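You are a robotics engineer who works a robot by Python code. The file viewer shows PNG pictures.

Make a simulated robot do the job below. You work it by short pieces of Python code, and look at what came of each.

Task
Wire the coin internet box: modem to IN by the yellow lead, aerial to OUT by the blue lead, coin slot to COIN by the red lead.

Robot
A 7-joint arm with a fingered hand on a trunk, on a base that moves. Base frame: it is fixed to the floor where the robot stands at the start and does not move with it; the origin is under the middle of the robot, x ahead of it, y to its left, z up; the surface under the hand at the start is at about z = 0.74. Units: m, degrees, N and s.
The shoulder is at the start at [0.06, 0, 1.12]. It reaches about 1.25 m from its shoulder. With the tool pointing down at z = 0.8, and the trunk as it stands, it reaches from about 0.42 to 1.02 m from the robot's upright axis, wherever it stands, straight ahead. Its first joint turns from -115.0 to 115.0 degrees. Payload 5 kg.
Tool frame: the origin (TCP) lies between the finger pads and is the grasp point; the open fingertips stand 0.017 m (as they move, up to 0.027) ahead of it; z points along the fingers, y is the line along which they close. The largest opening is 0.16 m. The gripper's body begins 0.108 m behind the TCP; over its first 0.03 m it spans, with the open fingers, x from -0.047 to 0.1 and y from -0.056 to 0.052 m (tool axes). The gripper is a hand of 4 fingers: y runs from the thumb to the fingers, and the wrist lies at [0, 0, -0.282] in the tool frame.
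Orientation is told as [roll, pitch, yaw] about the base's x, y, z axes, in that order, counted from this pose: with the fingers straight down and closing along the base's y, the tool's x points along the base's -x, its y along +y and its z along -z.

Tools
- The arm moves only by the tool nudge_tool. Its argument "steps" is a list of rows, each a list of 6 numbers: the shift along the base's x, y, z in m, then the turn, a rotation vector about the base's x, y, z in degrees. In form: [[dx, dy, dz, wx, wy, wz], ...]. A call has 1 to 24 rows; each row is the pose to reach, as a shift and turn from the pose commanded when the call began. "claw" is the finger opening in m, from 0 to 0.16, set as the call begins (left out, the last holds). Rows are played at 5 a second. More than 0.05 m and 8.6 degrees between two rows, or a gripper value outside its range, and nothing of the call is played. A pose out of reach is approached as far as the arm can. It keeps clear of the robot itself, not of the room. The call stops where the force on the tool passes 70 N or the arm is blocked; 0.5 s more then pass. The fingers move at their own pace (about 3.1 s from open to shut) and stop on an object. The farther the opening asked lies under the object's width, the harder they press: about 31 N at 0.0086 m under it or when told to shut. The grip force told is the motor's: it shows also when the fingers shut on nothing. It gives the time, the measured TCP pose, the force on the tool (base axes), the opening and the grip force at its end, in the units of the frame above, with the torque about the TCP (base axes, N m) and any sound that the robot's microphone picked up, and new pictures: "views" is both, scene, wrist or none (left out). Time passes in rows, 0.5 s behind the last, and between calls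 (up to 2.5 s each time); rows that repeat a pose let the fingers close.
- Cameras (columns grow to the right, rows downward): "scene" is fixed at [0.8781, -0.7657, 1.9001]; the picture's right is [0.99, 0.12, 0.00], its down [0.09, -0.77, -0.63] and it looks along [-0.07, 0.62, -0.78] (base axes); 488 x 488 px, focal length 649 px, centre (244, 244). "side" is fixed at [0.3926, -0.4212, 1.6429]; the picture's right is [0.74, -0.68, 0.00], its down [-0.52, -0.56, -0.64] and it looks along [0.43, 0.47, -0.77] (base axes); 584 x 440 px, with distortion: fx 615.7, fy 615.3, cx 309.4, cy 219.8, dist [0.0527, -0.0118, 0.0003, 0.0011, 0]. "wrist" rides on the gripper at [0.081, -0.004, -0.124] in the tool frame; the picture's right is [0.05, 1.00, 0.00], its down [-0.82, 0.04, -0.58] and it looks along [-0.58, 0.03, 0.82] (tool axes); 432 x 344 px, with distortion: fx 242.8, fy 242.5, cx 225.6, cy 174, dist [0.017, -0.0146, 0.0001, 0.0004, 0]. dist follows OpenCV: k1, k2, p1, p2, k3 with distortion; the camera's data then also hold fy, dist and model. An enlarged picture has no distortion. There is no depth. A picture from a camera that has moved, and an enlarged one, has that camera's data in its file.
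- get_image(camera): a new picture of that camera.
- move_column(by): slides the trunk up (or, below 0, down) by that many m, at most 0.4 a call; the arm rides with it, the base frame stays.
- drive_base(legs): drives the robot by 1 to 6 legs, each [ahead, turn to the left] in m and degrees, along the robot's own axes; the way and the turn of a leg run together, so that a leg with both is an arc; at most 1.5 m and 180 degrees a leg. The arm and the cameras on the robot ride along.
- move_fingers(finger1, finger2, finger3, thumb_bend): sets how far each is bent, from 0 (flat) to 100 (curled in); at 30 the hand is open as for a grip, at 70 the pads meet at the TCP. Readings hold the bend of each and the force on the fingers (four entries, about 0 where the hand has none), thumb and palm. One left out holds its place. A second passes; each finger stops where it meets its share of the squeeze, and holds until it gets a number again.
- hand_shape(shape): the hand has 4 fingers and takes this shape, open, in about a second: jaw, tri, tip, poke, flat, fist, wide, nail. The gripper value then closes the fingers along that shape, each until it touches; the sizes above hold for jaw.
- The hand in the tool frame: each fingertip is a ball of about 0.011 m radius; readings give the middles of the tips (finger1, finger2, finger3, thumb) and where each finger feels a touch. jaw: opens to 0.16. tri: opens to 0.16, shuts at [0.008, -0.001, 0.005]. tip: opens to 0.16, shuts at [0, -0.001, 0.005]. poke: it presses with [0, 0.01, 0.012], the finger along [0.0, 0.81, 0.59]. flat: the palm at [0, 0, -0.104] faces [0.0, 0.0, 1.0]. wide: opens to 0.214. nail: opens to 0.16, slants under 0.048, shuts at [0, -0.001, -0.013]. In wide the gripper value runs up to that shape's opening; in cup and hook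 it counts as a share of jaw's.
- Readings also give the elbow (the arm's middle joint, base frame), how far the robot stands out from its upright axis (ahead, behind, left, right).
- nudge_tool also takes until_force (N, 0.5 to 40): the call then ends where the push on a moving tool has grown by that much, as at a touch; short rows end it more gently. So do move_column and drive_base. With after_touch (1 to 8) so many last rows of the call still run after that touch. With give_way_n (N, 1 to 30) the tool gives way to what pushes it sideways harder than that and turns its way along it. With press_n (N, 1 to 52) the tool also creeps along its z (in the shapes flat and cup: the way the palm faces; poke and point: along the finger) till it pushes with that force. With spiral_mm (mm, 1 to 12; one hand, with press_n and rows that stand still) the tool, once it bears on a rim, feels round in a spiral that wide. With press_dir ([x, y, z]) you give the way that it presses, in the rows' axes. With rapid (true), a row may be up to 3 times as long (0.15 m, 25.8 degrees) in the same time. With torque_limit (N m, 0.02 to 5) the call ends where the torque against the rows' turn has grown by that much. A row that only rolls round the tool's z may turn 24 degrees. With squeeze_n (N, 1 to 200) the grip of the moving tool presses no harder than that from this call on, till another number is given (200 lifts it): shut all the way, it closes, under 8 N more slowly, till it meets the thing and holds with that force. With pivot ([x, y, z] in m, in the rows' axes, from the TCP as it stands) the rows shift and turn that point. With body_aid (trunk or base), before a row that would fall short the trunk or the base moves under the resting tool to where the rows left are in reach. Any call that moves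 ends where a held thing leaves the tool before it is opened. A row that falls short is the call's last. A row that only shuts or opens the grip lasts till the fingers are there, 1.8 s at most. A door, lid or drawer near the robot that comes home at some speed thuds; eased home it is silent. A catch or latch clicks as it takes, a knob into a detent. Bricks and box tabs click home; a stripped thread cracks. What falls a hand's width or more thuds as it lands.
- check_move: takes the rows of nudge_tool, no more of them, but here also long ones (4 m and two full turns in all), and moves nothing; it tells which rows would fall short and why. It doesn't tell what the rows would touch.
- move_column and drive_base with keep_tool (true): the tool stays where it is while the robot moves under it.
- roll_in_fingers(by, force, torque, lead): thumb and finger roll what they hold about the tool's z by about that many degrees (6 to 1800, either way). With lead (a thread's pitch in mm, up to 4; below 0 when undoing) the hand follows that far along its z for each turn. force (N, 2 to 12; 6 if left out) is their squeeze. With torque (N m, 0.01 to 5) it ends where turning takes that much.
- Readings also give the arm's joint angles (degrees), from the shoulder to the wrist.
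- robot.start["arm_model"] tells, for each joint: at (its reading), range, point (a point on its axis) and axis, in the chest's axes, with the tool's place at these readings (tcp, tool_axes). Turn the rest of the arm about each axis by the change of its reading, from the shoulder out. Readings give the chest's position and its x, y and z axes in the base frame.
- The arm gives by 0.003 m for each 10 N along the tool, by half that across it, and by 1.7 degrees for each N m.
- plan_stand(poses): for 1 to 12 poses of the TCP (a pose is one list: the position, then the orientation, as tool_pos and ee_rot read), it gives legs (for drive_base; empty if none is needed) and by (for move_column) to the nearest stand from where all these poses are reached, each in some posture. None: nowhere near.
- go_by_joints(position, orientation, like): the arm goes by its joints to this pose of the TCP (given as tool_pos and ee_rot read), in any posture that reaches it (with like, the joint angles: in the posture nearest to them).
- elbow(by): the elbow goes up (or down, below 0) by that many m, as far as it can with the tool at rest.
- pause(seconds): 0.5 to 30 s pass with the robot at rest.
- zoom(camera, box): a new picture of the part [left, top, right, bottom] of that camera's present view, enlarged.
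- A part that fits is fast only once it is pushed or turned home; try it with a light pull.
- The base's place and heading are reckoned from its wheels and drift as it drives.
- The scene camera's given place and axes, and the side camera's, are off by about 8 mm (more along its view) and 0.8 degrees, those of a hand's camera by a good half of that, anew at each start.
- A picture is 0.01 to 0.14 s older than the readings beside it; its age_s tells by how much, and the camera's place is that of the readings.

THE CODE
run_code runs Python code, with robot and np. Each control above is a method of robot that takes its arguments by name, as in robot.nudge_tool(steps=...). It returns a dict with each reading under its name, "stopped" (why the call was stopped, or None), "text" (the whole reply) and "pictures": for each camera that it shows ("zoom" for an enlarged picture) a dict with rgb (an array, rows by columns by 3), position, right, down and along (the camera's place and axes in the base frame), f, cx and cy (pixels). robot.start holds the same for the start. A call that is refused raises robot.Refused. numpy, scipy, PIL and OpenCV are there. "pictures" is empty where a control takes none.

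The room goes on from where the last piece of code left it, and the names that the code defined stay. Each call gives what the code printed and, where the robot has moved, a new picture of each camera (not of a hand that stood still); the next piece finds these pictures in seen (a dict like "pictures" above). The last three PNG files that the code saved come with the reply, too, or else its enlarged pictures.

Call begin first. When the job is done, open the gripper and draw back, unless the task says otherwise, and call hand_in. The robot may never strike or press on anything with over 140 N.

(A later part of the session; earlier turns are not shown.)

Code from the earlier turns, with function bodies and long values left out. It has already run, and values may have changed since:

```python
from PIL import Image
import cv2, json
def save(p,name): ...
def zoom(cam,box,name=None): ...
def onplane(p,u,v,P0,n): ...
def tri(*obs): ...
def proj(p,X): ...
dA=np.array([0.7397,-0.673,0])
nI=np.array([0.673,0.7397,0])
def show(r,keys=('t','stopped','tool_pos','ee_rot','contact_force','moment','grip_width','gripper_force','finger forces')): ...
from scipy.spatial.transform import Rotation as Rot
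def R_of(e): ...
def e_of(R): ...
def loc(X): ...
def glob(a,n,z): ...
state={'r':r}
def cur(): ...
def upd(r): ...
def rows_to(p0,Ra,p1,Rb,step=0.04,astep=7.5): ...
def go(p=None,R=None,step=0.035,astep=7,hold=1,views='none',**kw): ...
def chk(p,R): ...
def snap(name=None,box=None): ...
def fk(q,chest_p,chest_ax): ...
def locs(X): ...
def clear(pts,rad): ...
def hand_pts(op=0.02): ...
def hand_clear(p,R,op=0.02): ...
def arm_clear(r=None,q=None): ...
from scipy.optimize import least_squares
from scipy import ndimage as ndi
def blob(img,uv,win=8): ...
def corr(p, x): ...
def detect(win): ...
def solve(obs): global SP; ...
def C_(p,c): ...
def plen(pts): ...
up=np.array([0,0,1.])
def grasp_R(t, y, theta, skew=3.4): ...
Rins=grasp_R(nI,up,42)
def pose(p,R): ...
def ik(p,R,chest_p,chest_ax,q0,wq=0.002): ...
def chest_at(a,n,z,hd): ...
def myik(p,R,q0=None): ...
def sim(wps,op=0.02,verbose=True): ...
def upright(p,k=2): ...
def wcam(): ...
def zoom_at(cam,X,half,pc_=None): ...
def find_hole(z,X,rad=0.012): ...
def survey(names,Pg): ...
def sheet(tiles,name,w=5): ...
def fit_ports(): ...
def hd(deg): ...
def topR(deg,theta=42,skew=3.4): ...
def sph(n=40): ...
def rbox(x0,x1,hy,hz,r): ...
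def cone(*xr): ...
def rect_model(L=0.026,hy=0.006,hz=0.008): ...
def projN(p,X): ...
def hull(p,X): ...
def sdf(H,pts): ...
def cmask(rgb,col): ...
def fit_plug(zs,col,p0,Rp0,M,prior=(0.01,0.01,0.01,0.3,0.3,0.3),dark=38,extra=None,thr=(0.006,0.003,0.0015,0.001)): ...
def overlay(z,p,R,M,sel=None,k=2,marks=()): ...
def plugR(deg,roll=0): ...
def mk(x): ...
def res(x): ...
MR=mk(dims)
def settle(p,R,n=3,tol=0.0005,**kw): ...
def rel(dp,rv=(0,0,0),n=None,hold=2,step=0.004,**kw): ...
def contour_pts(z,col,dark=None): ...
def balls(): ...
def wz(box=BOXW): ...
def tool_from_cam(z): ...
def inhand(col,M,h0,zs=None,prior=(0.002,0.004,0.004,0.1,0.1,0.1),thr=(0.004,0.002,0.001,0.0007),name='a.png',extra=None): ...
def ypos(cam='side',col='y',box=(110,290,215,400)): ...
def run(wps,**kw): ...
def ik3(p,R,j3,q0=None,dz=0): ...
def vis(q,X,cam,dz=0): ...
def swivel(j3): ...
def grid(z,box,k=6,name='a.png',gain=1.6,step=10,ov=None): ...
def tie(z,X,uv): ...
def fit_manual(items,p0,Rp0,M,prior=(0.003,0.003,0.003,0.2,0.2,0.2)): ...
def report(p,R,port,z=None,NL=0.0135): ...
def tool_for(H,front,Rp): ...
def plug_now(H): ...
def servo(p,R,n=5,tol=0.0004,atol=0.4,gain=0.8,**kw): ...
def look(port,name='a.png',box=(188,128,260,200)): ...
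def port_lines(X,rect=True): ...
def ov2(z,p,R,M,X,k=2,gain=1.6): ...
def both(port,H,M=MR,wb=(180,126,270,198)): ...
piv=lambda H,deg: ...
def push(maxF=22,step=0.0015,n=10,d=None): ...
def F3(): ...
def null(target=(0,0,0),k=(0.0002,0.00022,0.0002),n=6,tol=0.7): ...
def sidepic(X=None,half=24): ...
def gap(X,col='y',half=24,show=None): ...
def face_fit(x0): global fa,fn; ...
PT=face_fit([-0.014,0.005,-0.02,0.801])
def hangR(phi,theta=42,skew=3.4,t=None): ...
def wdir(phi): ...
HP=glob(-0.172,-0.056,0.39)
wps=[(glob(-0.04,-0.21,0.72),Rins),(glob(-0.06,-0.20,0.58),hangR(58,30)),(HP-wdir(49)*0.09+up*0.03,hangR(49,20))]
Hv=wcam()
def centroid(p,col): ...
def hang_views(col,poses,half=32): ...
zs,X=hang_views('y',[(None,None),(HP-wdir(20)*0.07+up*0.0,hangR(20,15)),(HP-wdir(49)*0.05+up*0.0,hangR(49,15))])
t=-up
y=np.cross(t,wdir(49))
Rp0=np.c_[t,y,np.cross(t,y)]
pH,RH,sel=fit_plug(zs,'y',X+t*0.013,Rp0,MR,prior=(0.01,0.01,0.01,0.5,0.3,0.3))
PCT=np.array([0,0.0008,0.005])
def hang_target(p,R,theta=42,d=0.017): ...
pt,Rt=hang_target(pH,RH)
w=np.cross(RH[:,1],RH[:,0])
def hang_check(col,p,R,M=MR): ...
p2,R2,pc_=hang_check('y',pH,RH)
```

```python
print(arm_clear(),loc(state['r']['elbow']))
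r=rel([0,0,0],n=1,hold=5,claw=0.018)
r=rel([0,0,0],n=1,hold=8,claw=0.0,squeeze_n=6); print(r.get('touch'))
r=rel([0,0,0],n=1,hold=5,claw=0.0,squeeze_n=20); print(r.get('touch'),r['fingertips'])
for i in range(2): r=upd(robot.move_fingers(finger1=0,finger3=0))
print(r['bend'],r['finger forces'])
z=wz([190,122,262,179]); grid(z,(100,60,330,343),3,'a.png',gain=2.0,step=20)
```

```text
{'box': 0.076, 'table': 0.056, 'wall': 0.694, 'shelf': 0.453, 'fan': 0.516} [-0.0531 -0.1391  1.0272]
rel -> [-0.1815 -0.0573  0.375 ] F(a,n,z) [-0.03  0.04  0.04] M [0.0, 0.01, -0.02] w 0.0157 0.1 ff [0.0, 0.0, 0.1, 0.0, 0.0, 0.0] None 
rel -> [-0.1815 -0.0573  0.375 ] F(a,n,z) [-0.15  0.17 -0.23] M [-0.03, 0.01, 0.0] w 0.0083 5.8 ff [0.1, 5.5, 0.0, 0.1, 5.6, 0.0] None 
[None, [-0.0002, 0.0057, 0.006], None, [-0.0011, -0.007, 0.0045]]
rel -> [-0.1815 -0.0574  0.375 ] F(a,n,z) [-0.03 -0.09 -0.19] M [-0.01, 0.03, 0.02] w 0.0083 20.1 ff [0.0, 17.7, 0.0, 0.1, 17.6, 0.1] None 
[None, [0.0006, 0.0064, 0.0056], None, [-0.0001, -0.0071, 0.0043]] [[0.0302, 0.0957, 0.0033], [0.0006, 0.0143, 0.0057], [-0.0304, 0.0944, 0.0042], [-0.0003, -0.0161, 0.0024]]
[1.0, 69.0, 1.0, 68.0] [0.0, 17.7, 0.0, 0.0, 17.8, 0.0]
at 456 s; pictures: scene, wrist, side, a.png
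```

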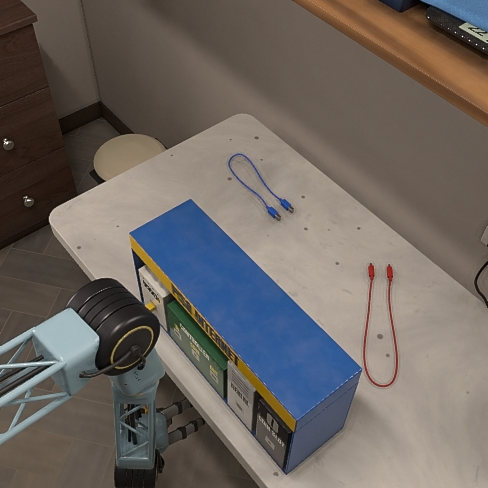

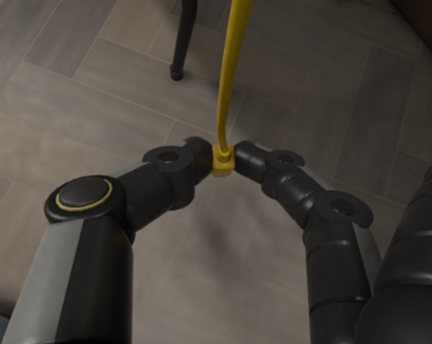

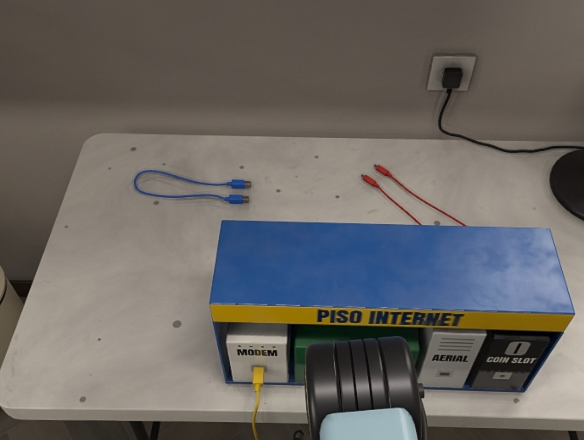

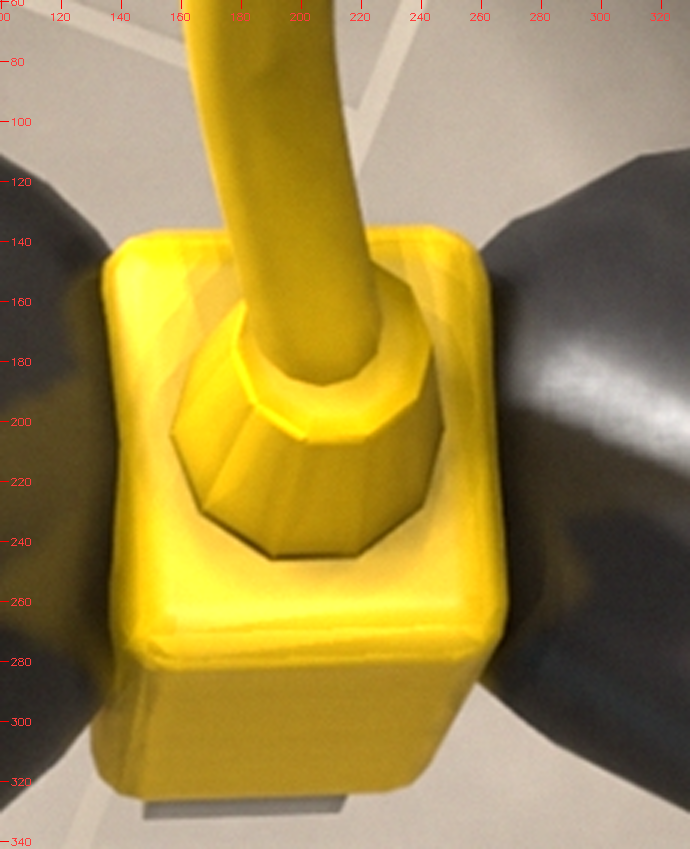

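```python
tp,tR=cur(); H=(tR.T@(p2-tp),tR.T@R2)
def pitchR(deg,phi=90,theta=42):
    return Rot.from_rotvec(dA*np.radians(deg)).as_matrix()@hangR(phi,theta)
print(Rot.from_matrix(pitchR(90)@Rins.T).magnitude())
wps=[(glob(-0.14,-0.15,0.43),hangR(62)),(glob(-0.08,-0.21,0.55),pitchR(25,78)),(glob(-0.05,-0.19,0.68),pitchR(65,88)),(glob(-0.07,-0.12,0.80),Rins)]
sim(wps,0.008)
r=run(wps[:2],step=0.012,astep=3); Image.fromarray(wcam()['rgb']).save('a.png')
```

```text
6.682810815277e-05
to [-0.14 -0.15  0.43] err 0.0 hand table 0.124 arm table 0.073 qmin [ -8.  86.  -4. 106. -51. -64.  69.] qmax [ -3.  88.  -4. 115. -48. -59.  77.]
to [-0.08 -0.21  0.55] err 0.0 hand table 0.077 arm box 0.098 qmin [  1.  79.  -4. 119. -66. -72.  32.] qmax [ 14.  84.  -4. 129. -53. -67.  59.]
to [-0.05 -0.19  0.68] err 0.0 hand table 0.055 arm box 0.157 qmin [ 16.  74.  -4. 130. -76. -88.  -6.] qmax [ 22.  78.  -4. 133. -67. -76.  23.]
to [-0.07 -0.12  0.8 ] err 0.0 hand table 0.073 arm box 0.184 qmin [  15.   66.   -4.  133.  -76. -103.  -17.] qmax [ 20.  72.  -4. 134. -74. -92.  -9.]
at [-0.138 -0.152  0.432] err 0.0031 0.3 [-7.1, 85.8, -8.0, 116.0, -49.9, -67.8, 71.8] box 0.088 [0.2, 0.2, -0.3] 17.8
at [-0.081 -0.21   0.55 ] err 0.0011 0.3 [-5.1, 82.8, -18.5, 128.5, -59.7, -90.3, 40.9] box 0.107 [-0.2, -0.8, 0.2] 17.7
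at 461 s; pictures: scene, wrist, side, a.png
```

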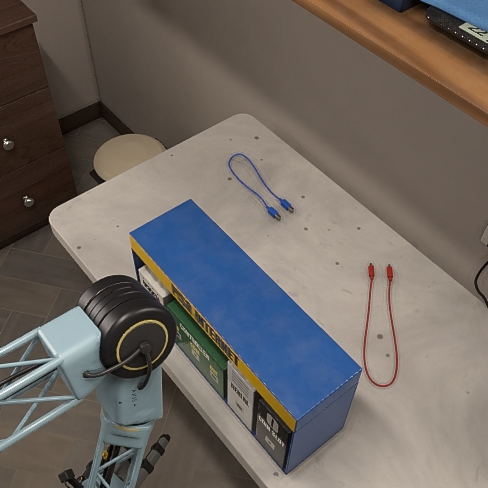

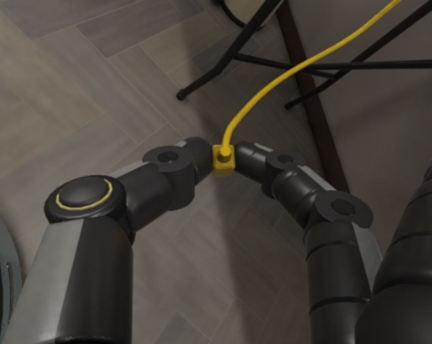

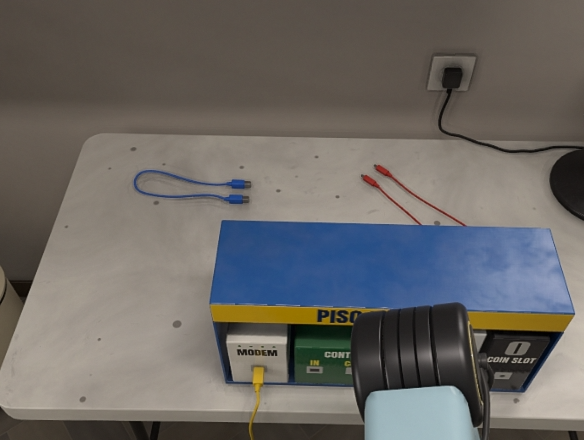

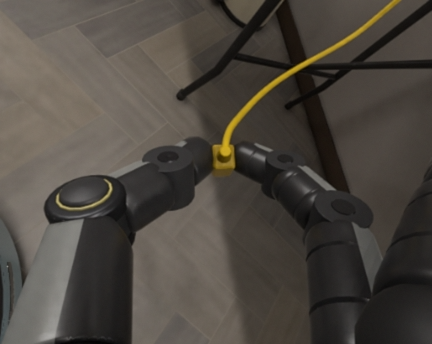

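```python
wps=[(glob(-0.04,-0.17,0.69),pitchR(62,88)),(glob(-0.05,-0.11,0.80),Rins),(PT['IN']-nI*0.06+dA*0.004,Rins)]
r=run(wps,step=0.012,astep=3); upd(robot.pause(seconds=4))
z=wz([180,126,270,198]); Image.fromarray(ov2(z,*plug_now(H),MR,PT['IN'],k=2)).save('a.png')
```

```text
at [-0.039 -0.17   0.69 ] err 0.0008 0.5 [9.9, 72.2, -14.5, 132.8, -71.3, -96.9, 4.3] box 0.17 [-0.3, -0.7, -0.4] 17.7
at [-0.05 -0.11  0.8 ] err 0.0006 0.3 [20.8, 65.4, -1.1, 131.1, -76.8, -98.6, -16.0] box 0.191 [0.9, -0.1, -1.3] 17.7
at [-0.088 -0.061  0.801] err 0.0008 0.4 [17.4, 64.8, 3.4, 127.7, -70.3, -95.1, -13.0] table 0.142 [0.8, -0.4, 0.5] 17.5
at 473 s; pictures: scene, wrist, side, a.png
```

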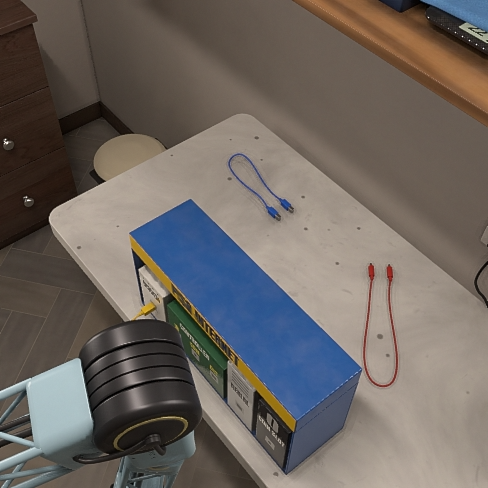

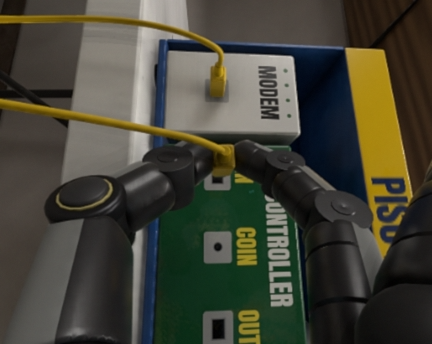

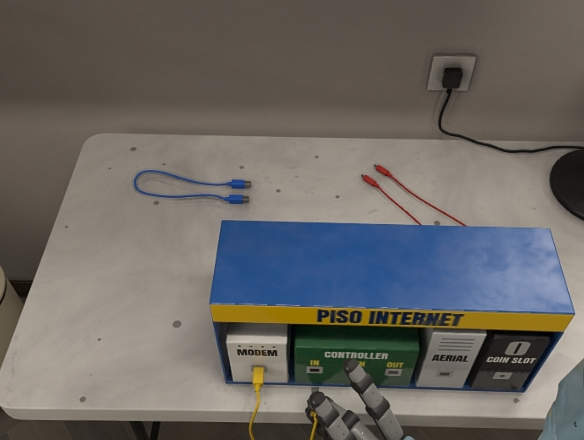

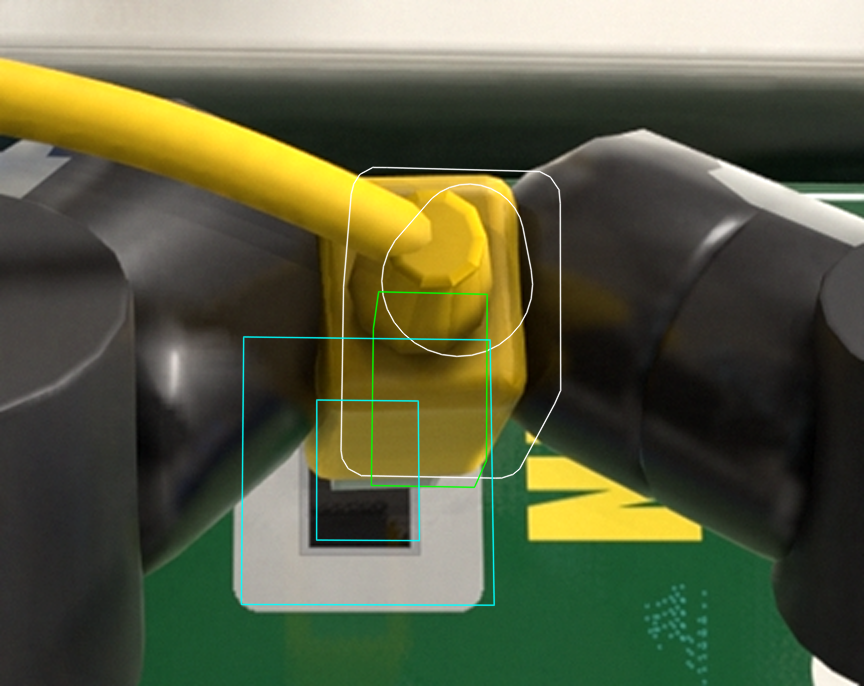

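```python
z=wz([188,134,260,196]); print(z['rgb'].shape); grid(z,(90,30,310,343),4,'a.png',gain=1.8,step=20)
zs_=zoom_at('side',PT['IN']+dA*0.013-nI*0.02,40); save(zs_,'b.png')
```

```text
(343, 432, 3)
at 473 s; pictures: a.png, b.png
```

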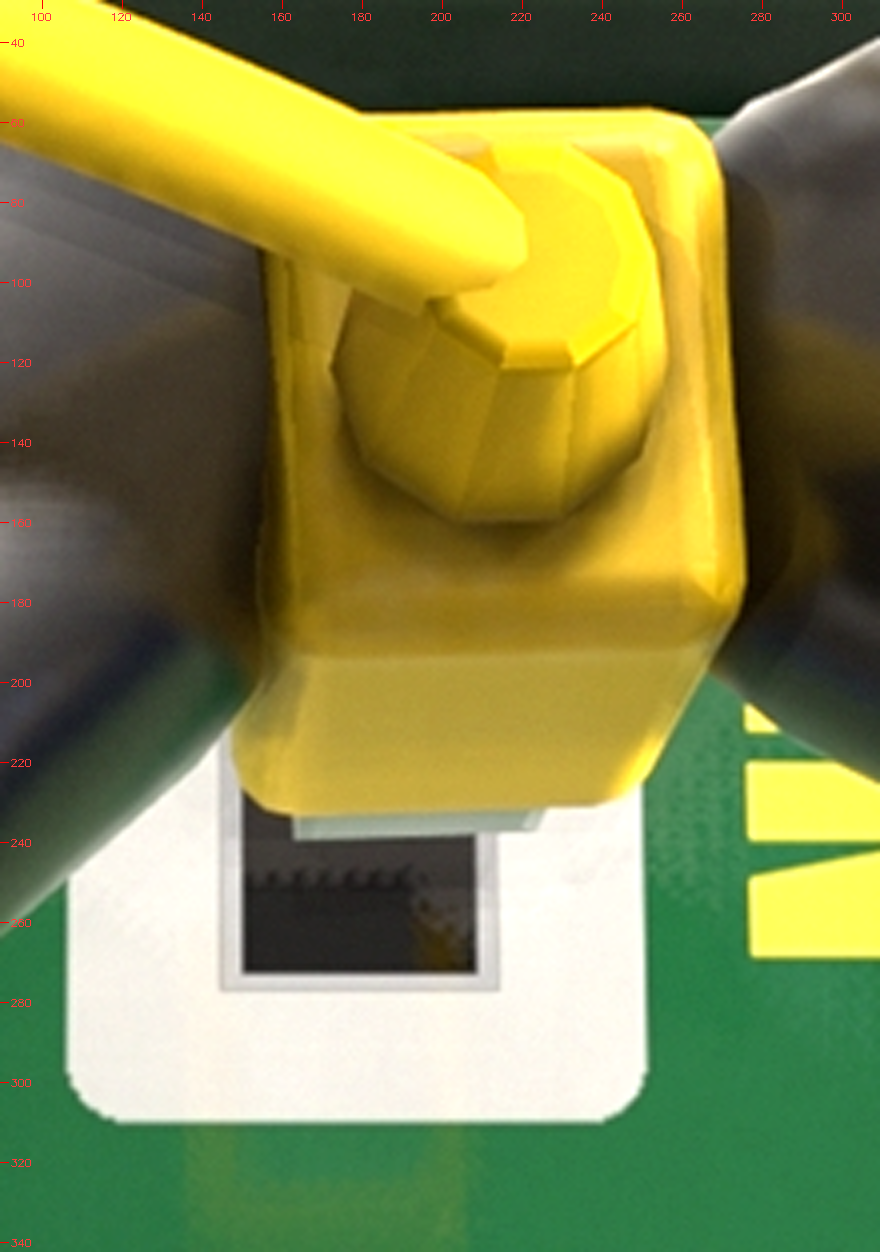

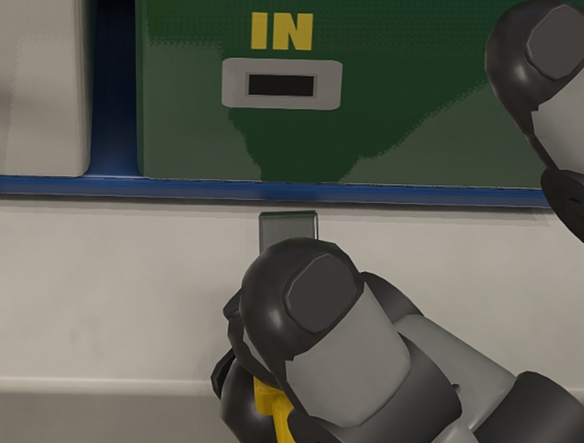

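```python
def camC(z): return np.c_[z['right'],z['down'],z['along']]
def to_cam(z,p,R): C=camC(z); return C.T@(p-z['position']),C.T@R
def from_cam(z,h): C=camC(z); return z['position']+C@h[0],C@h[1]
def fit_port(z,X0,occl=(),rect=True,nsig=0.001,srch=(0.003,0.0012,0.0005)):
    g=ndi.gaussian_filter(np.asarray(z['rgb']).astype(float),(1,1,0)); Hh,Ww=g.shape[:2]; S=[]
    for s in np.linspace(-0.8,0.8,17):
        for sg in(-1,1):
            S.append((np.array([0.012*s,0.011*sg]),np.array([0,sg]))); S.append((np.array([0.012*sg,0.011*s]),np.array([sg,0])))
    X=X0.copy(); B=np.c_[fa,up]
    for w in srch:
        pm=z['f']/((X-z['position'])@z['along']); obs=[]
        for q,nr in S:
            a,b=projN(z,np.array([X+B@q,X+B@(q+nr*0.001)])); d=(b-a)/np.linalg.norm(b-a); ts=np.arange(-w*pm,w*pm+0.1,0.5); pts=a+ts[:,None]*d
            if pts.min()<2 or pts[:,0].max()>Ww-3 or pts[:,1].max()>Hh-3: continue
            if any(sdf(Hh_,pts).min()<4 for Hh_ in occl): continue
            if any(np.linalg.norm(pts-projN(z,c[None])[0],axis=1).min()<(rad+0.001)*z['f']/((c-z['position'])@z['along']) for c,rad in z.get('balls',[])): continue
            pr=np.stack([ndi.map_coordinates(g[...,c],[pts[:,1],pts[:,0]],order=1) for c in range(3)],1)
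            if pr.mean(1).min()<14: continue
            gr=np.linalg.norm(np.gradient(pr,axis=0),axis=1); j=gr.argmax()
            if gr[j]>0.8 and 0<j<len(ts)-1: obs.append((q,pts[j],d))
        def res(x):
            Xx=X0+x; uv=projN(z,np.array([Xx+B@o[0] for o in obs]))
            return np.r_[[(u-o[1])@o[2]/0.7 for u,o in zip(uv,obs)],x@fn/nsig*3,x/0.02]
        s=least_squares(res,X-X0,loss='cauchy',x_scale=1e-3); X=X0+s.x
    print('port pts',len(obs),'inl',int((np.abs(s.fun[:len(obs)])<2).sum()),loc(X),'moved mm',np.round((loc(X)-loc(X0))*1000,1))
    return X,[o[1] for o in obs]
RP=np.c_[fn,up,np.cross(fn,up)]
items=[(z,'body',[(185,58),(215,57),(250,56.5),(265,61),(270.5,80),(273,130),(276,172),(268,197),(258,213),(250,226),(238,230.5),(200,232),(163,233),(152,228),(147.5,216)],0.00015),
 (z,'nose',[(163,236),(170,239),(195,238),(221,236.5),(225,234)],0.00015),
 (z,'boot',[(172.5,122),(181,145),(203,159.5),(229,159),(250,143),(256,118),(253,90),(246,75),(226,65)],0.0003)]
p,R=fit_manual(items,*plug_now(H),MR,prior=(0.003,0.005,0.005,0.2,0.2,0.2)); Hc=to_cam(z,p,R)
def measure(port,Hc,M=MR,box=(182,134,266,200),name='a.png',NL=0.0135):
    z=wz(list(box)); p,R=from_cam(z,Hc)
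    X,pts=fit_port(z,port,[hull(z,M[k]@R.T+p) for k in('body','nose','boot')])
    e=p+R[:,0]*NL-X; t=R[:,0]; ax=R[:,1] if abs(R[2,1])>abs(R[2,2]) else R[:,2]; ax=ax*np.sign(ax[2])
    print('tip-port mm',np.round(np.array([e@fa,e@fn,e[2]])*1000,1),'yaw',round(np.degrees(np.arctan2(t@fa,t@fn)),1),'pitch',round(np.degrees(np.arcsin(t[2])),1),'roll',round(np.degrees(np.arcsin(ax@fa)),1))
    im=ov2(z,p,R,M,X,k=2)
    for u,v in pts: cv2.circle(im,(int(u*2+1),int(v*2+1)),1,(255,0,0),-1)
    if name: Image.fromarray(im).save(name)
    return z,p,R,X
report(p,R,PT['IN'],z); z,p,R,X=measure(PT['IN'],Hc)
```

```text
res [-0.4 -0.1 -0.3 -0.2  0.1 -0.3  0.2  0.6  0.4  0.4 -0.3 -0.2 -0.4 -0.2  0.6  0.8  0.2  0.1 -0.4  0.5 -0.1 -0.2 -0.5 -0.7 -0.6 -0.5 -0.2  0.1  0.2]
sigma [0.96 0.1  0.19] [0.7 0.3 0.3]
tip-port (a,n,z) mm [  1.2 -25.1  -0.5] yaw(+right) -1.7 pitch(+up) -0.7 roll(top to right) -2.5
pinch in plug mm [-17.   -0.2  -1. ] theta 43.8
port pts 28 inl 28 [-0.0923 -0.0002  0.8001] moved mm [ 0.6  0.2 -0.9]
tip-port mm [  0.8 -25.3   0.4] yaw -2.1 pitch -0.7 roll -2.5
at 473 s; pictures: a.png
```

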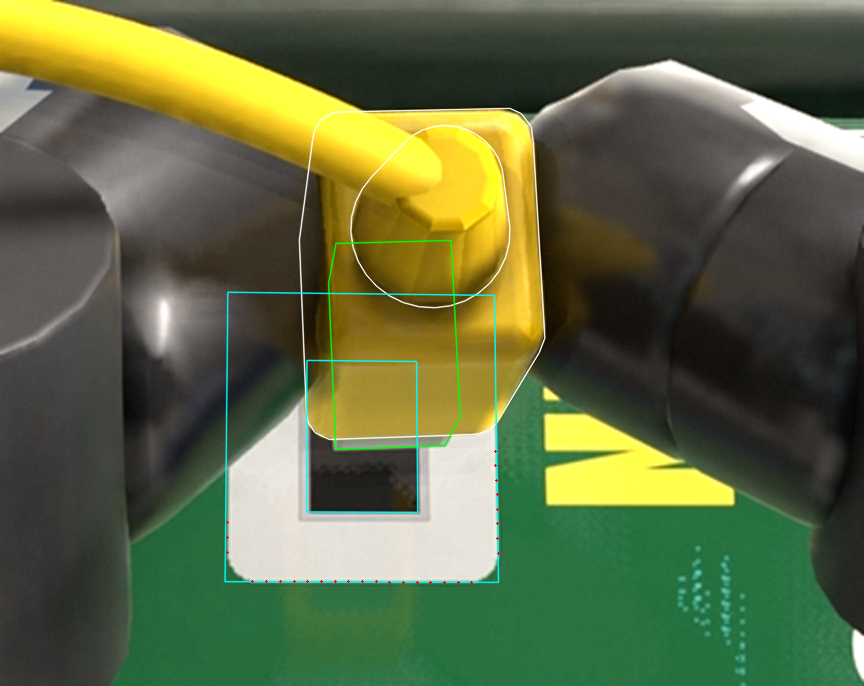

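```python
def align(port,Hc,stand,RPd=None,M=MR,n=4,NL=0.0135,tol=0.0005,meas=None,roll=True):
    meas=meas or measure
    for i in range(n+1):
        z,p,R,X=meas(port,Hc,M,NL=NL); tip=p+R[:,0]*NL; dp=X-fn*stand-tip
        if roll: rv=Rot.from_matrix((RP if RPd is None else RPd)@R.T).as_rotvec(degrees=True)
        else: rv=np.degrees(np.cross(R[:,0],fn))
        lat=np.linalg.norm(dp-fn*(dp@fn))
        if (lat<tol and abs(dp@fn)<0.0012 and np.linalg.norm(rv)<1.0) or i==n: break
        if np.linalg.norm(rv)<0.8: rv=rv*0
        tp,tR=tool_from_cam(z)
        rel(dp*(1 if i==0 else 0.85),rv,hold=3,step=0.003,pivot=[float(x) for x in tip-tp])
    return z,p,R,X
z,p,R,X=align(PT['IN'],Hc,0.010,n=1)
z,p,R,X=align(X,Hc,0.003,n=4)
```

```text
port pts 28 inl 28 [-0.0923 -0.0001  0.8001] moved mm [ 0.6  0.2 -0.9]
tip-port mm [  0.8 -25.3   0.4] yaw -2.1 pitch -0.7 roll -2.5
rel -> [-0.0916 -0.0449  0.7983] F(a,n,z) [ 0.2  -0.02 -0.16] M [0.03, 0.02, -0.01] w 0.1298 17.9 ff [0.1, 17.7, 0.0, 0.0, 17.8, 0.0] None 
port pts 28 inl 28 [-0.0918  0.0009  0.8007] moved mm [ 1.1  1.3 -0.3]
tip-port mm [  0.8 -11.6  -0.3] yaw 0.1 pitch -0.5 roll 0.0
port pts 28 inl 28 [-0.0918  0.001   0.8007] moved mm [-0.   0.1  0. ]
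tip-port mm [  0.8 -11.7  -0.3] yaw 0.1 pitch -0.5 roll 0.0
rel -> [-0.0918 -0.0354  0.7996] F(a,n,z) [ 0.05  0.06 -0.09] M [-0.05, -0.01, 0.01] w 0.1298 17.2 ff [0.0, 17.5, 0.1, 0.0, 17.7, 0.0] None 
port pts 22 inl 22 [-0.0939  0.001   0.8007] moved mm [-2.1  0.  -0. ]
tip-port mm [-0.1 -3.5  0.6] yaw 0.1 pitch -0.4 roll 0.0
rel -> [-0.0915 -0.034   0.7989] F(a,n,z) [0.02 0.18 0.02] M [0.01, -0.03, 0.0] w 0.1298 17.3 ff [0.0, 17.7, 0.0, 0.0, 17.8, 0.0] None 
port pts 25 inl 25 [-0.0922  0.0011  0.8007] moved mm [-0.4  0.2 -0. ]
tip-port mm [-0.  -2.   0.1] yaw 0.0 pitch -0.5 roll -0.0
at 477 s; pictures: scene, wrist, side, a.png
```

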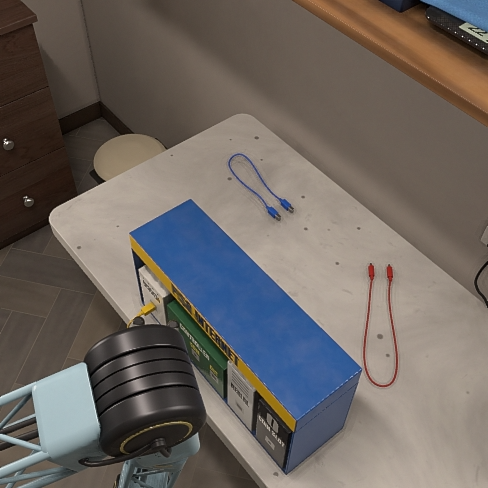

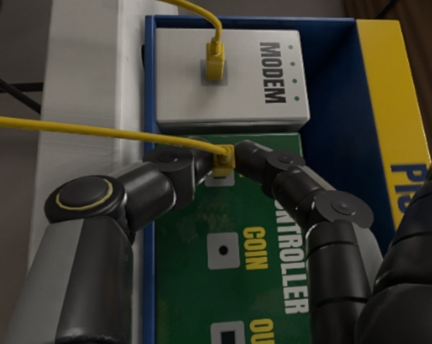

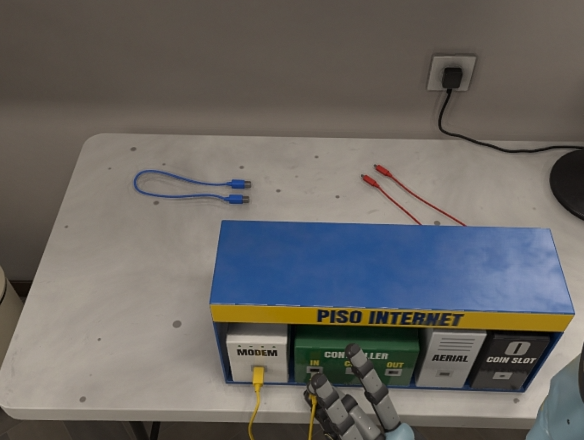

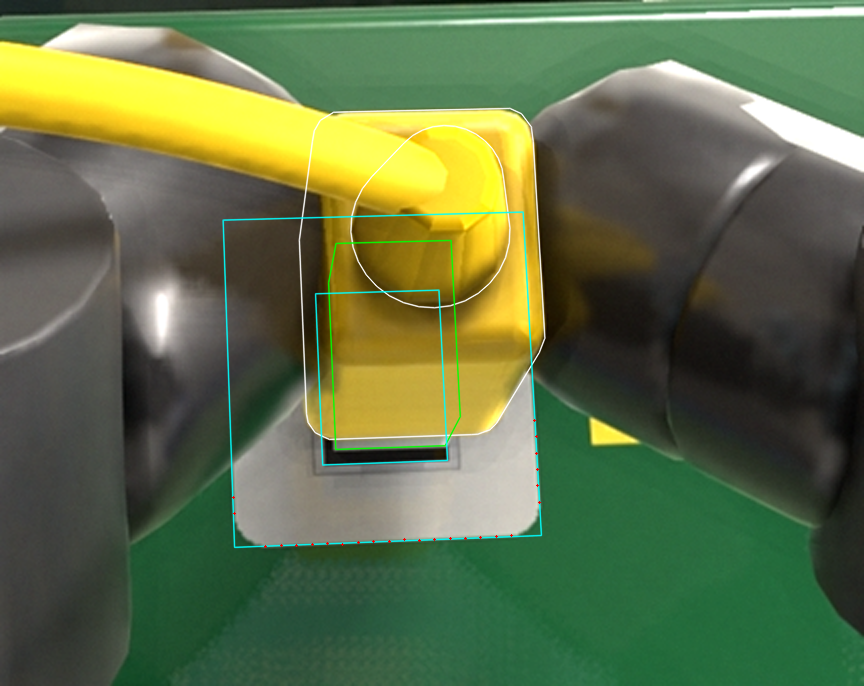

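```python
def Ff(): r=state['r']; f=r.get('mean force',r['contact_force']); return np.array([np.dot(f,v) for v in(fa,fn,up)])
def insert(maxF=12,n=16,step=0.0016,klat=0.0004):
    n0=np.dot(state['r']['tool_pos'],fn)
    for i in range(n):
        F=Ff(); 
        if -F[1]>maxF-0.7 and abs(F[0])<1.2 and abs(F[2])<1.2: break
        ax=np.clip((maxF+F[1])*0.00028,-0.001,step); lat=np.clip(np.where(np.abs(F)>0.35,F,0)*klat,-0.0008,0.0008)
        rows=[[float(x) for x in np.r_[(fn*ax+fa*lat[0]+up*lat[2])*k/3,0,0,0]] for k in(1,2,3,3,3,3)]
        r=upd(robot.nudge_tool(steps=rows,until_force=8.0))
        print(i,'adv',round((np.dot(r['tool_pos'],fn)-n0)*1000,1),loc(r['tool_pos']),np.round(Ff(),1),r['finger forces'],r['stopped'] or '',[l for l in r['text'].split('\n') if any(w in l.lower() for w in('sound','click','heard','thud'))] or '')
insert()
z,p,R,X2=measure(X,Hc); Image.fromarray(sidepic(PT['IN']+dA*0.013+nI*0.008,30)).save('b.png')
```

```text
0 adv 0.9 [-0.0917 -0.0331  0.7997] [-0.1  0.  -0.2] [0.0, 17.7, 0.0, 0.0, 17.9, 0.1]  
1 adv 2.3 [-0.0914 -0.0318  0.7999] [-0.  -0.4 -0.2] [0.0, 17.6, 0.0, 0.1, 17.8, 0.2]  
2 adv 4.4 [-0.0913 -0.0297  0.8003] [-0.1 -0.2  0. ] [0.0, 17.7, 0.0, 0.1, 17.8, 0.0]  
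3 adv 4.6 [-0.0912 -0.0295  0.7993] [ 0.2 -0.6 -0. ] [0.0, 17.8, 0.1, 0.1, 17.9, 0.1]  
4 adv 5.7 [-0.0915 -0.0283  0.8   ] [-0.8 -3.3 -0.8] [0.0, 17.9, 0.1, 0.0, 18.7, 0.0]  
5 adv 6.4 [-0.0914 -0.0277  0.7997] [-0.6 -4.5  0.1] [0.1, 18.4, 0.1, 0.0, 18.1, 0.0]  
6 adv 8.1 [-0.0916 -0.026   0.7986] [-0.2 -4.1  0.5] [0.0, 18.7, 0.0, 0.0, 18.0, 0.1]  
7 adv 9.6 [-0.0918 -0.0244  0.8005] [-0.2 -6.2 -0.2] [0.0, 18.5, 0.1, 0.0, 18.6, 0.0]  
8 adv 9.8 [-0.0918 -0.0243  0.8   ] [-0.3 -8.2  0.6] [0.0, 19.1, 0.0, 0.0, 18.6, 0.0]  
9 adv 10.9 [-0.0911 -0.0232  0.7997] [-0.6 -9.1 -1. ] [0.0, 18.8, 0.0, 0.1, 19.6, 0.1]  
10 adv 11.2 [-0.0913 -0.0228  0.7993] [ -0.  -10.2   0.8] [0.1, 19.5, 0.0, 0.0, 20.2, 0.0]  
11 adv 11.2 [-0.0913 -0.0228  0.7993] [ -0.1 -10.3   0.7] [0.1, 19.4, 0.0, 0.0, 20.3, 0.0]  
12 adv 11.5 [-0.0916 -0.0225  0.7998] [ -0.3 -11.5  -0.7] [0.0, 19.0, 0.0, 0.1, 21.2, 0.1]  
port pts 20 inl 20 [-0.0931  0.0011  0.8001] moved mm [-1.   0.  -0.7]
tip-port mm [-0.7 10.6  0.3] yaw -0.1 pitch -0.7 roll 0.0
at 495 s; pictures: scene, wrist, side, a.png, b.png
```

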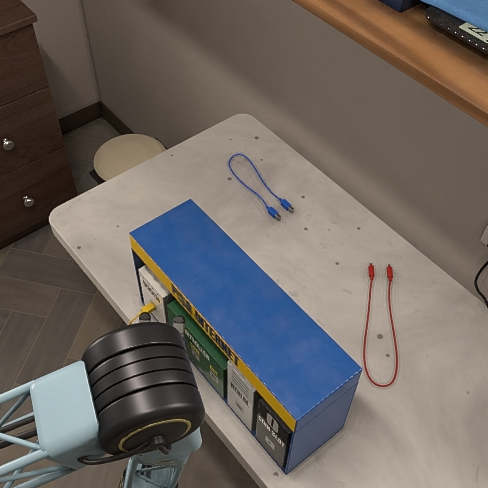

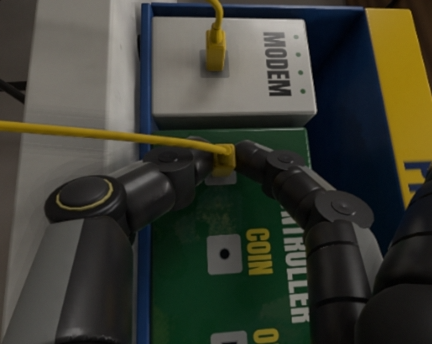

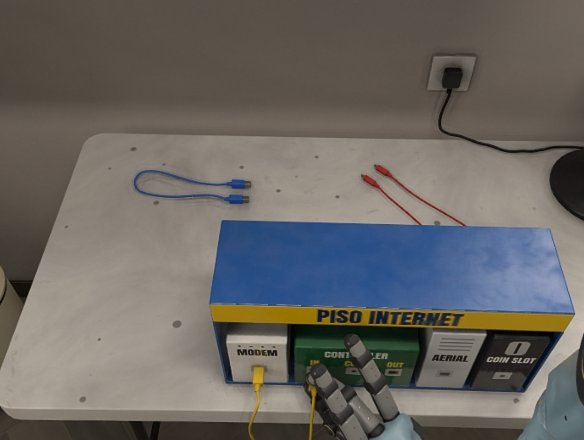

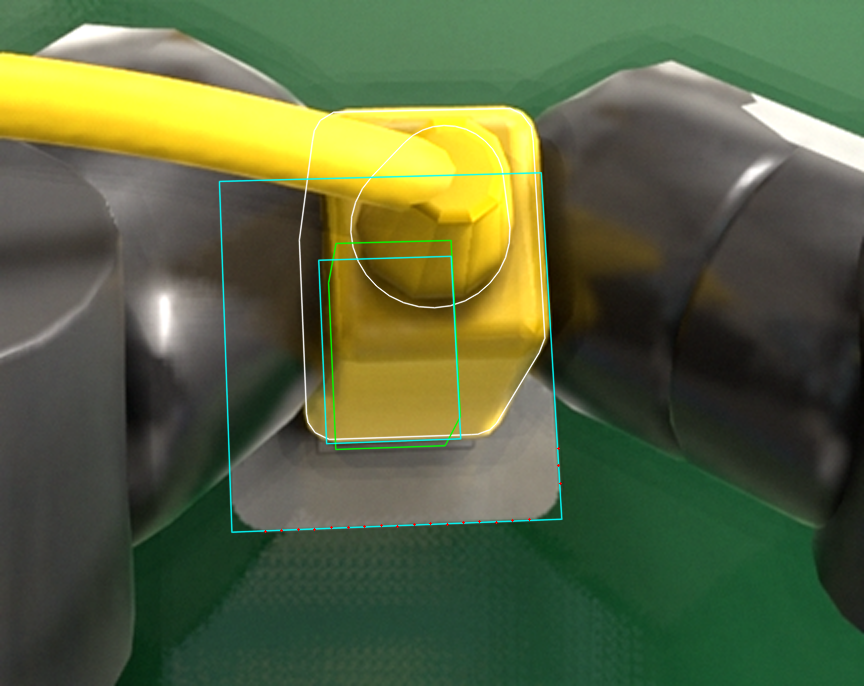

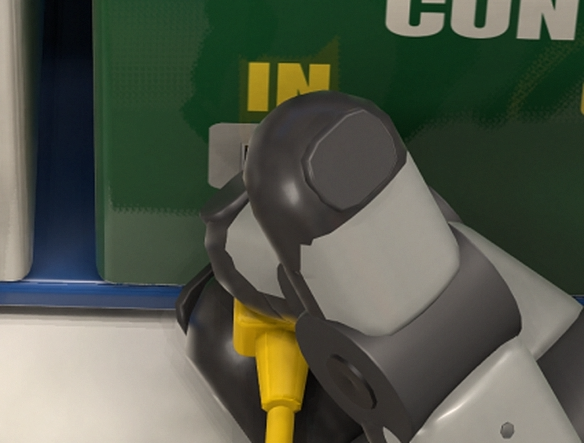

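```python
def wiggle(amp=0.001):
    pts=[fa*amp,fa*amp,-fa*amp,-fa*amp,0*fa,up*amp*0.7,up*amp*0.7,-up*amp*0.7,-up*amp*0.7,0*fa,0*fa,0*fa,0*fa]
    r=upd(robot.nudge_tool(steps=[[float(x) for x in np.r_[p,0,0,0]] for p in pts])); print('wiggle',loc(r['tool_pos']),np.round(Ff(),1))
SX=PT['IN']+dA*0.013+nI*0.002; ims=[sidepic(SX,30)]
wiggle(); insert(13,n=5); wiggle(); insert(15,n=5); ims.append(sidepic(SX,30)); wiggle(); insert(15,n=4); ims.append(sidepic(SX,30))
z,p,R,X2=measure(X,Hc); sheet(ims,'b.png',3)
```

```text
wiggle [-0.0917 -0.0222  0.7998] [  0.3 -12.    0.4]
0 adv 0.0 [-0.0917 -0.0222  0.7998] [  0.1 -12.2   0.3] [0.0, 19.4, 0.0, 0.0, 22.4, 0.0]  
1 adv 0.0 [-0.0917 -0.0222  0.7998] [ -0.1 -12.1   0.5] [0.0, 19.4, 0.0, 0.0, 22.6, 0.1]  
2 adv 0.1 [-0.0917 -0.0221  0.7998] [  0.1 -12.8   0.8] [0.1, 19.5, 0.1, 0.0, 23.2, 0.0]  
wiggle [-0.0921 -0.0227  0.8004] [  0.3 -12.5   0.9]
0 adv 0.0 [-0.0921 -0.0227  0.8004] [  0.1 -12.9   1. ] [0.1, 17.7, 0.1, 0.1, 24.2, 0.0]  
1 adv 0.2 [-0.092  -0.0225  0.8004] [ -0.9 -14.6   0.6] [0.1, 17.7, 0.0, 0.1, 25.1, 0.0]  
wiggle [-0.0921 -0.0223  0.8006] [  0.1 -12.7   3.2]
0 adv 0.3 [-0.0921 -0.022   0.8007] [  0.1 -15.7   1. ] [0.0, 17.8, 0.1, 0.0, 27.0, 0.0]  
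port pts 21 inl 21 [-0.0927  0.0011  0.7997] moved mm [-0.5  0.  -1. ]
tip-port mm [-0.5 12.6  0.8] yaw 0.1 pitch -1.2 roll -0.1
at 511 s; pictures: scene, wrist, side, a.png, b.png
```

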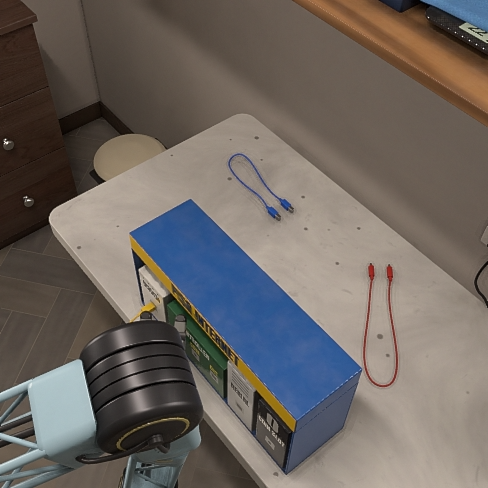

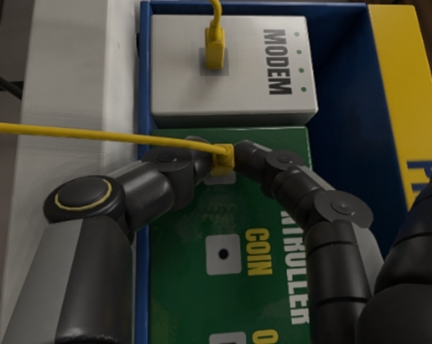

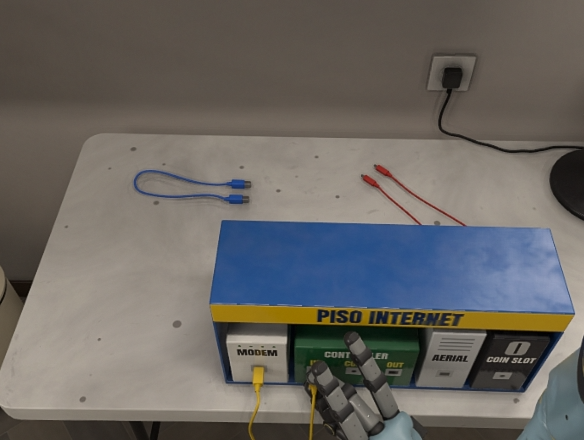

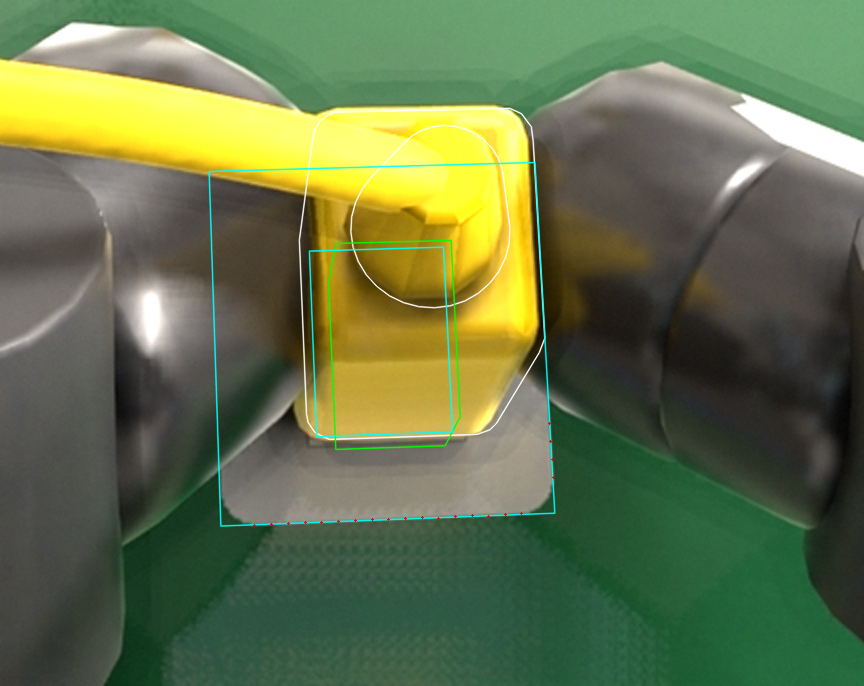

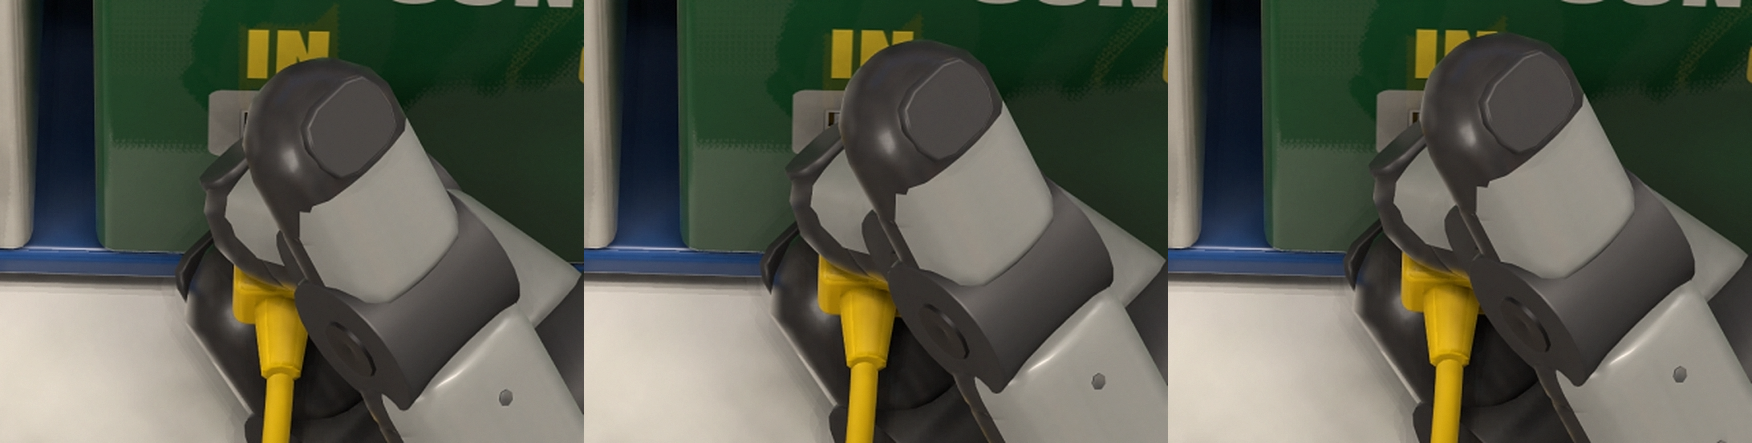

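```python
print(state['r'].get('touch'))
null(target=(0,-0.5,0),n=6,tol=1.0)
r=rel([0,0,0],n=1,hold=6,claw=0.017); print(r.get('touch'))
r=rel(dA*0.045-nI*0.02+up*0.0005,step=0.004)
ims=[]; gap(SX,show=ims); Image.fromarray(ims[0]).save('a.png')
```

```text
[None, [-0.0005, 0.0063, 0.0049], None, [-0.0004, -0.0075, 0.0039]]
rel -> [-0.0918 -0.0207  0.8015] F(a,n,z) [  0.05 -12.64  -1.53] M [-0.34, 0.18, -0.09] w 0.1326 21.0 ff [0.0, 17.0, 0.0, 0.0, 25.6, 0.0] None 
rel -> [-0.0918 -0.0211  0.8018] F(a,n,z) [-0.45 -5.1  -2.92] M [-0.21, 0.12, -0.07] w 0.133 20.3 ff [0.1, 16.4, 0.0, 0.0, 23.6, 0.1] None 
rel -> [-0.0919 -0.0211  0.8016] F(a,n,z) [ 0.78 -2.58 -0.35] M [-0.25, 0.1, -0.06] w 0.133 19.6 ff [0.0, 17.0, 0.1, 0.0, 22.8, 0.0] None 
rel -> [-0.0919 -0.0218  0.8018] F(a,n,z) [ 0.31 -1.17  0.47] M [-0.35, 0.15, -0.15] w 0.133 20.7 ff [0.1, 17.2, 0.0, 0.0, 24.7, 0.0] None 
rel -> [-0.0925 -0.0215  0.8039] F(a,n,z) [ 0.53 -4.    4.58] M [-0.41, 0.16, -0.14] w 0.0172 0.1 ff [0.0, 0.0, 0.1, 0.0, 8.4, 0.1] None 
[None, None, None, [-0.0072, -0.0591, -0.0354]]
rel -> [-0.0491 -0.0404  0.8014] F(a,n,z) [ 0.05 -0.13 -0.22] M [0.0, 0.01, 0.02] w 0.0161 0.0 ff [0.0, 0.1, 0.0, 0.0, 0.0, 0.1] None 
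   plate top->body px 57.8 mm/px 0.124 edge angle vs plate 1.9
at 522 s; pictures: scene, wrist, side, a.png
```

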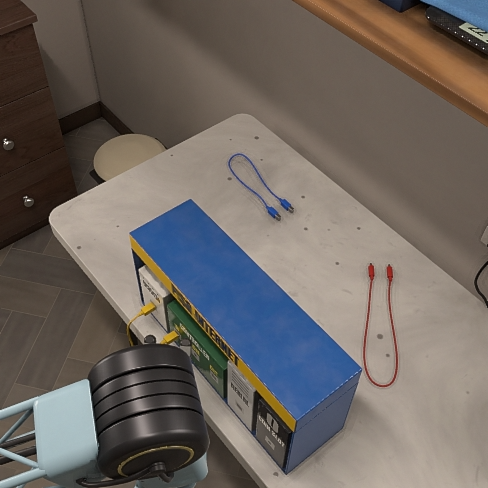

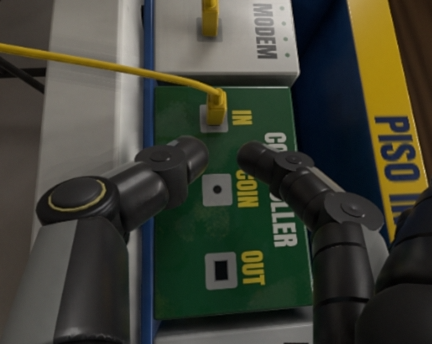

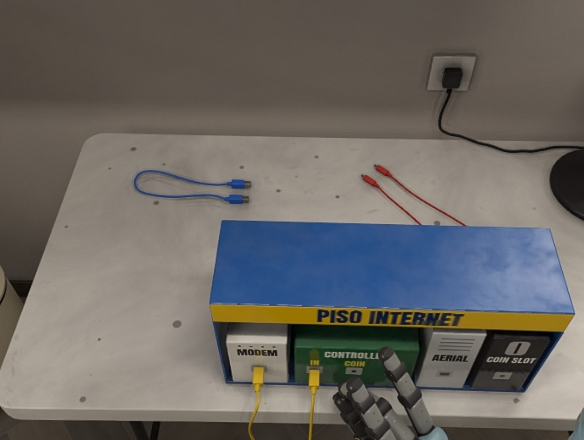

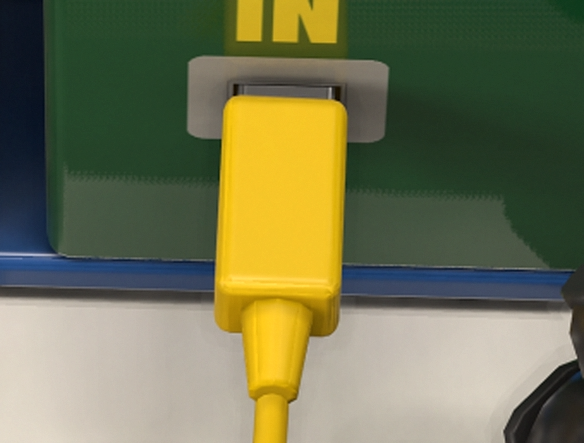

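```python
def boot_pinch(port,gapm,Rt=None,col='y',M=MR,side=None,L=0.0255):
    Rt=grasp_R(fn,up,45,5.0) if Rt is None else Rt
    pin=port-fn*(gapm+L+0.0085); pt=pin-Rt@np.array([0,-0.0006,0.0045])
    go(pt+(fa*0.03 if side is None else side),Rt,step=0.005,astep=2,claw=0.02); servo(pt,Rt,n=3,tol=0.0008)
    z=wz([165,105,285,200]); return z
def shut(sq=20):
    r=rel([0,0,0],n=1,hold=8,claw=0.0,squeeze_n=sq); print(r.get('touch'))
    for i in range(2): r=upd(robot.move_fingers(finger1=0,finger3=0))
    print(r['bend'],r['finger forces'])
PIN=glob(-0.0925,0.001,0.8005)
z=boot_pinch(PIN,0.0028); save(z,'a.png')
```

```text
servo 2 [ 0.4 -0.  -0. ] [-0.1 -0.  -0.1] [0.3, 0.8, -0.6]
at 527 s; pictures: scene, wrist, side, a.png
```

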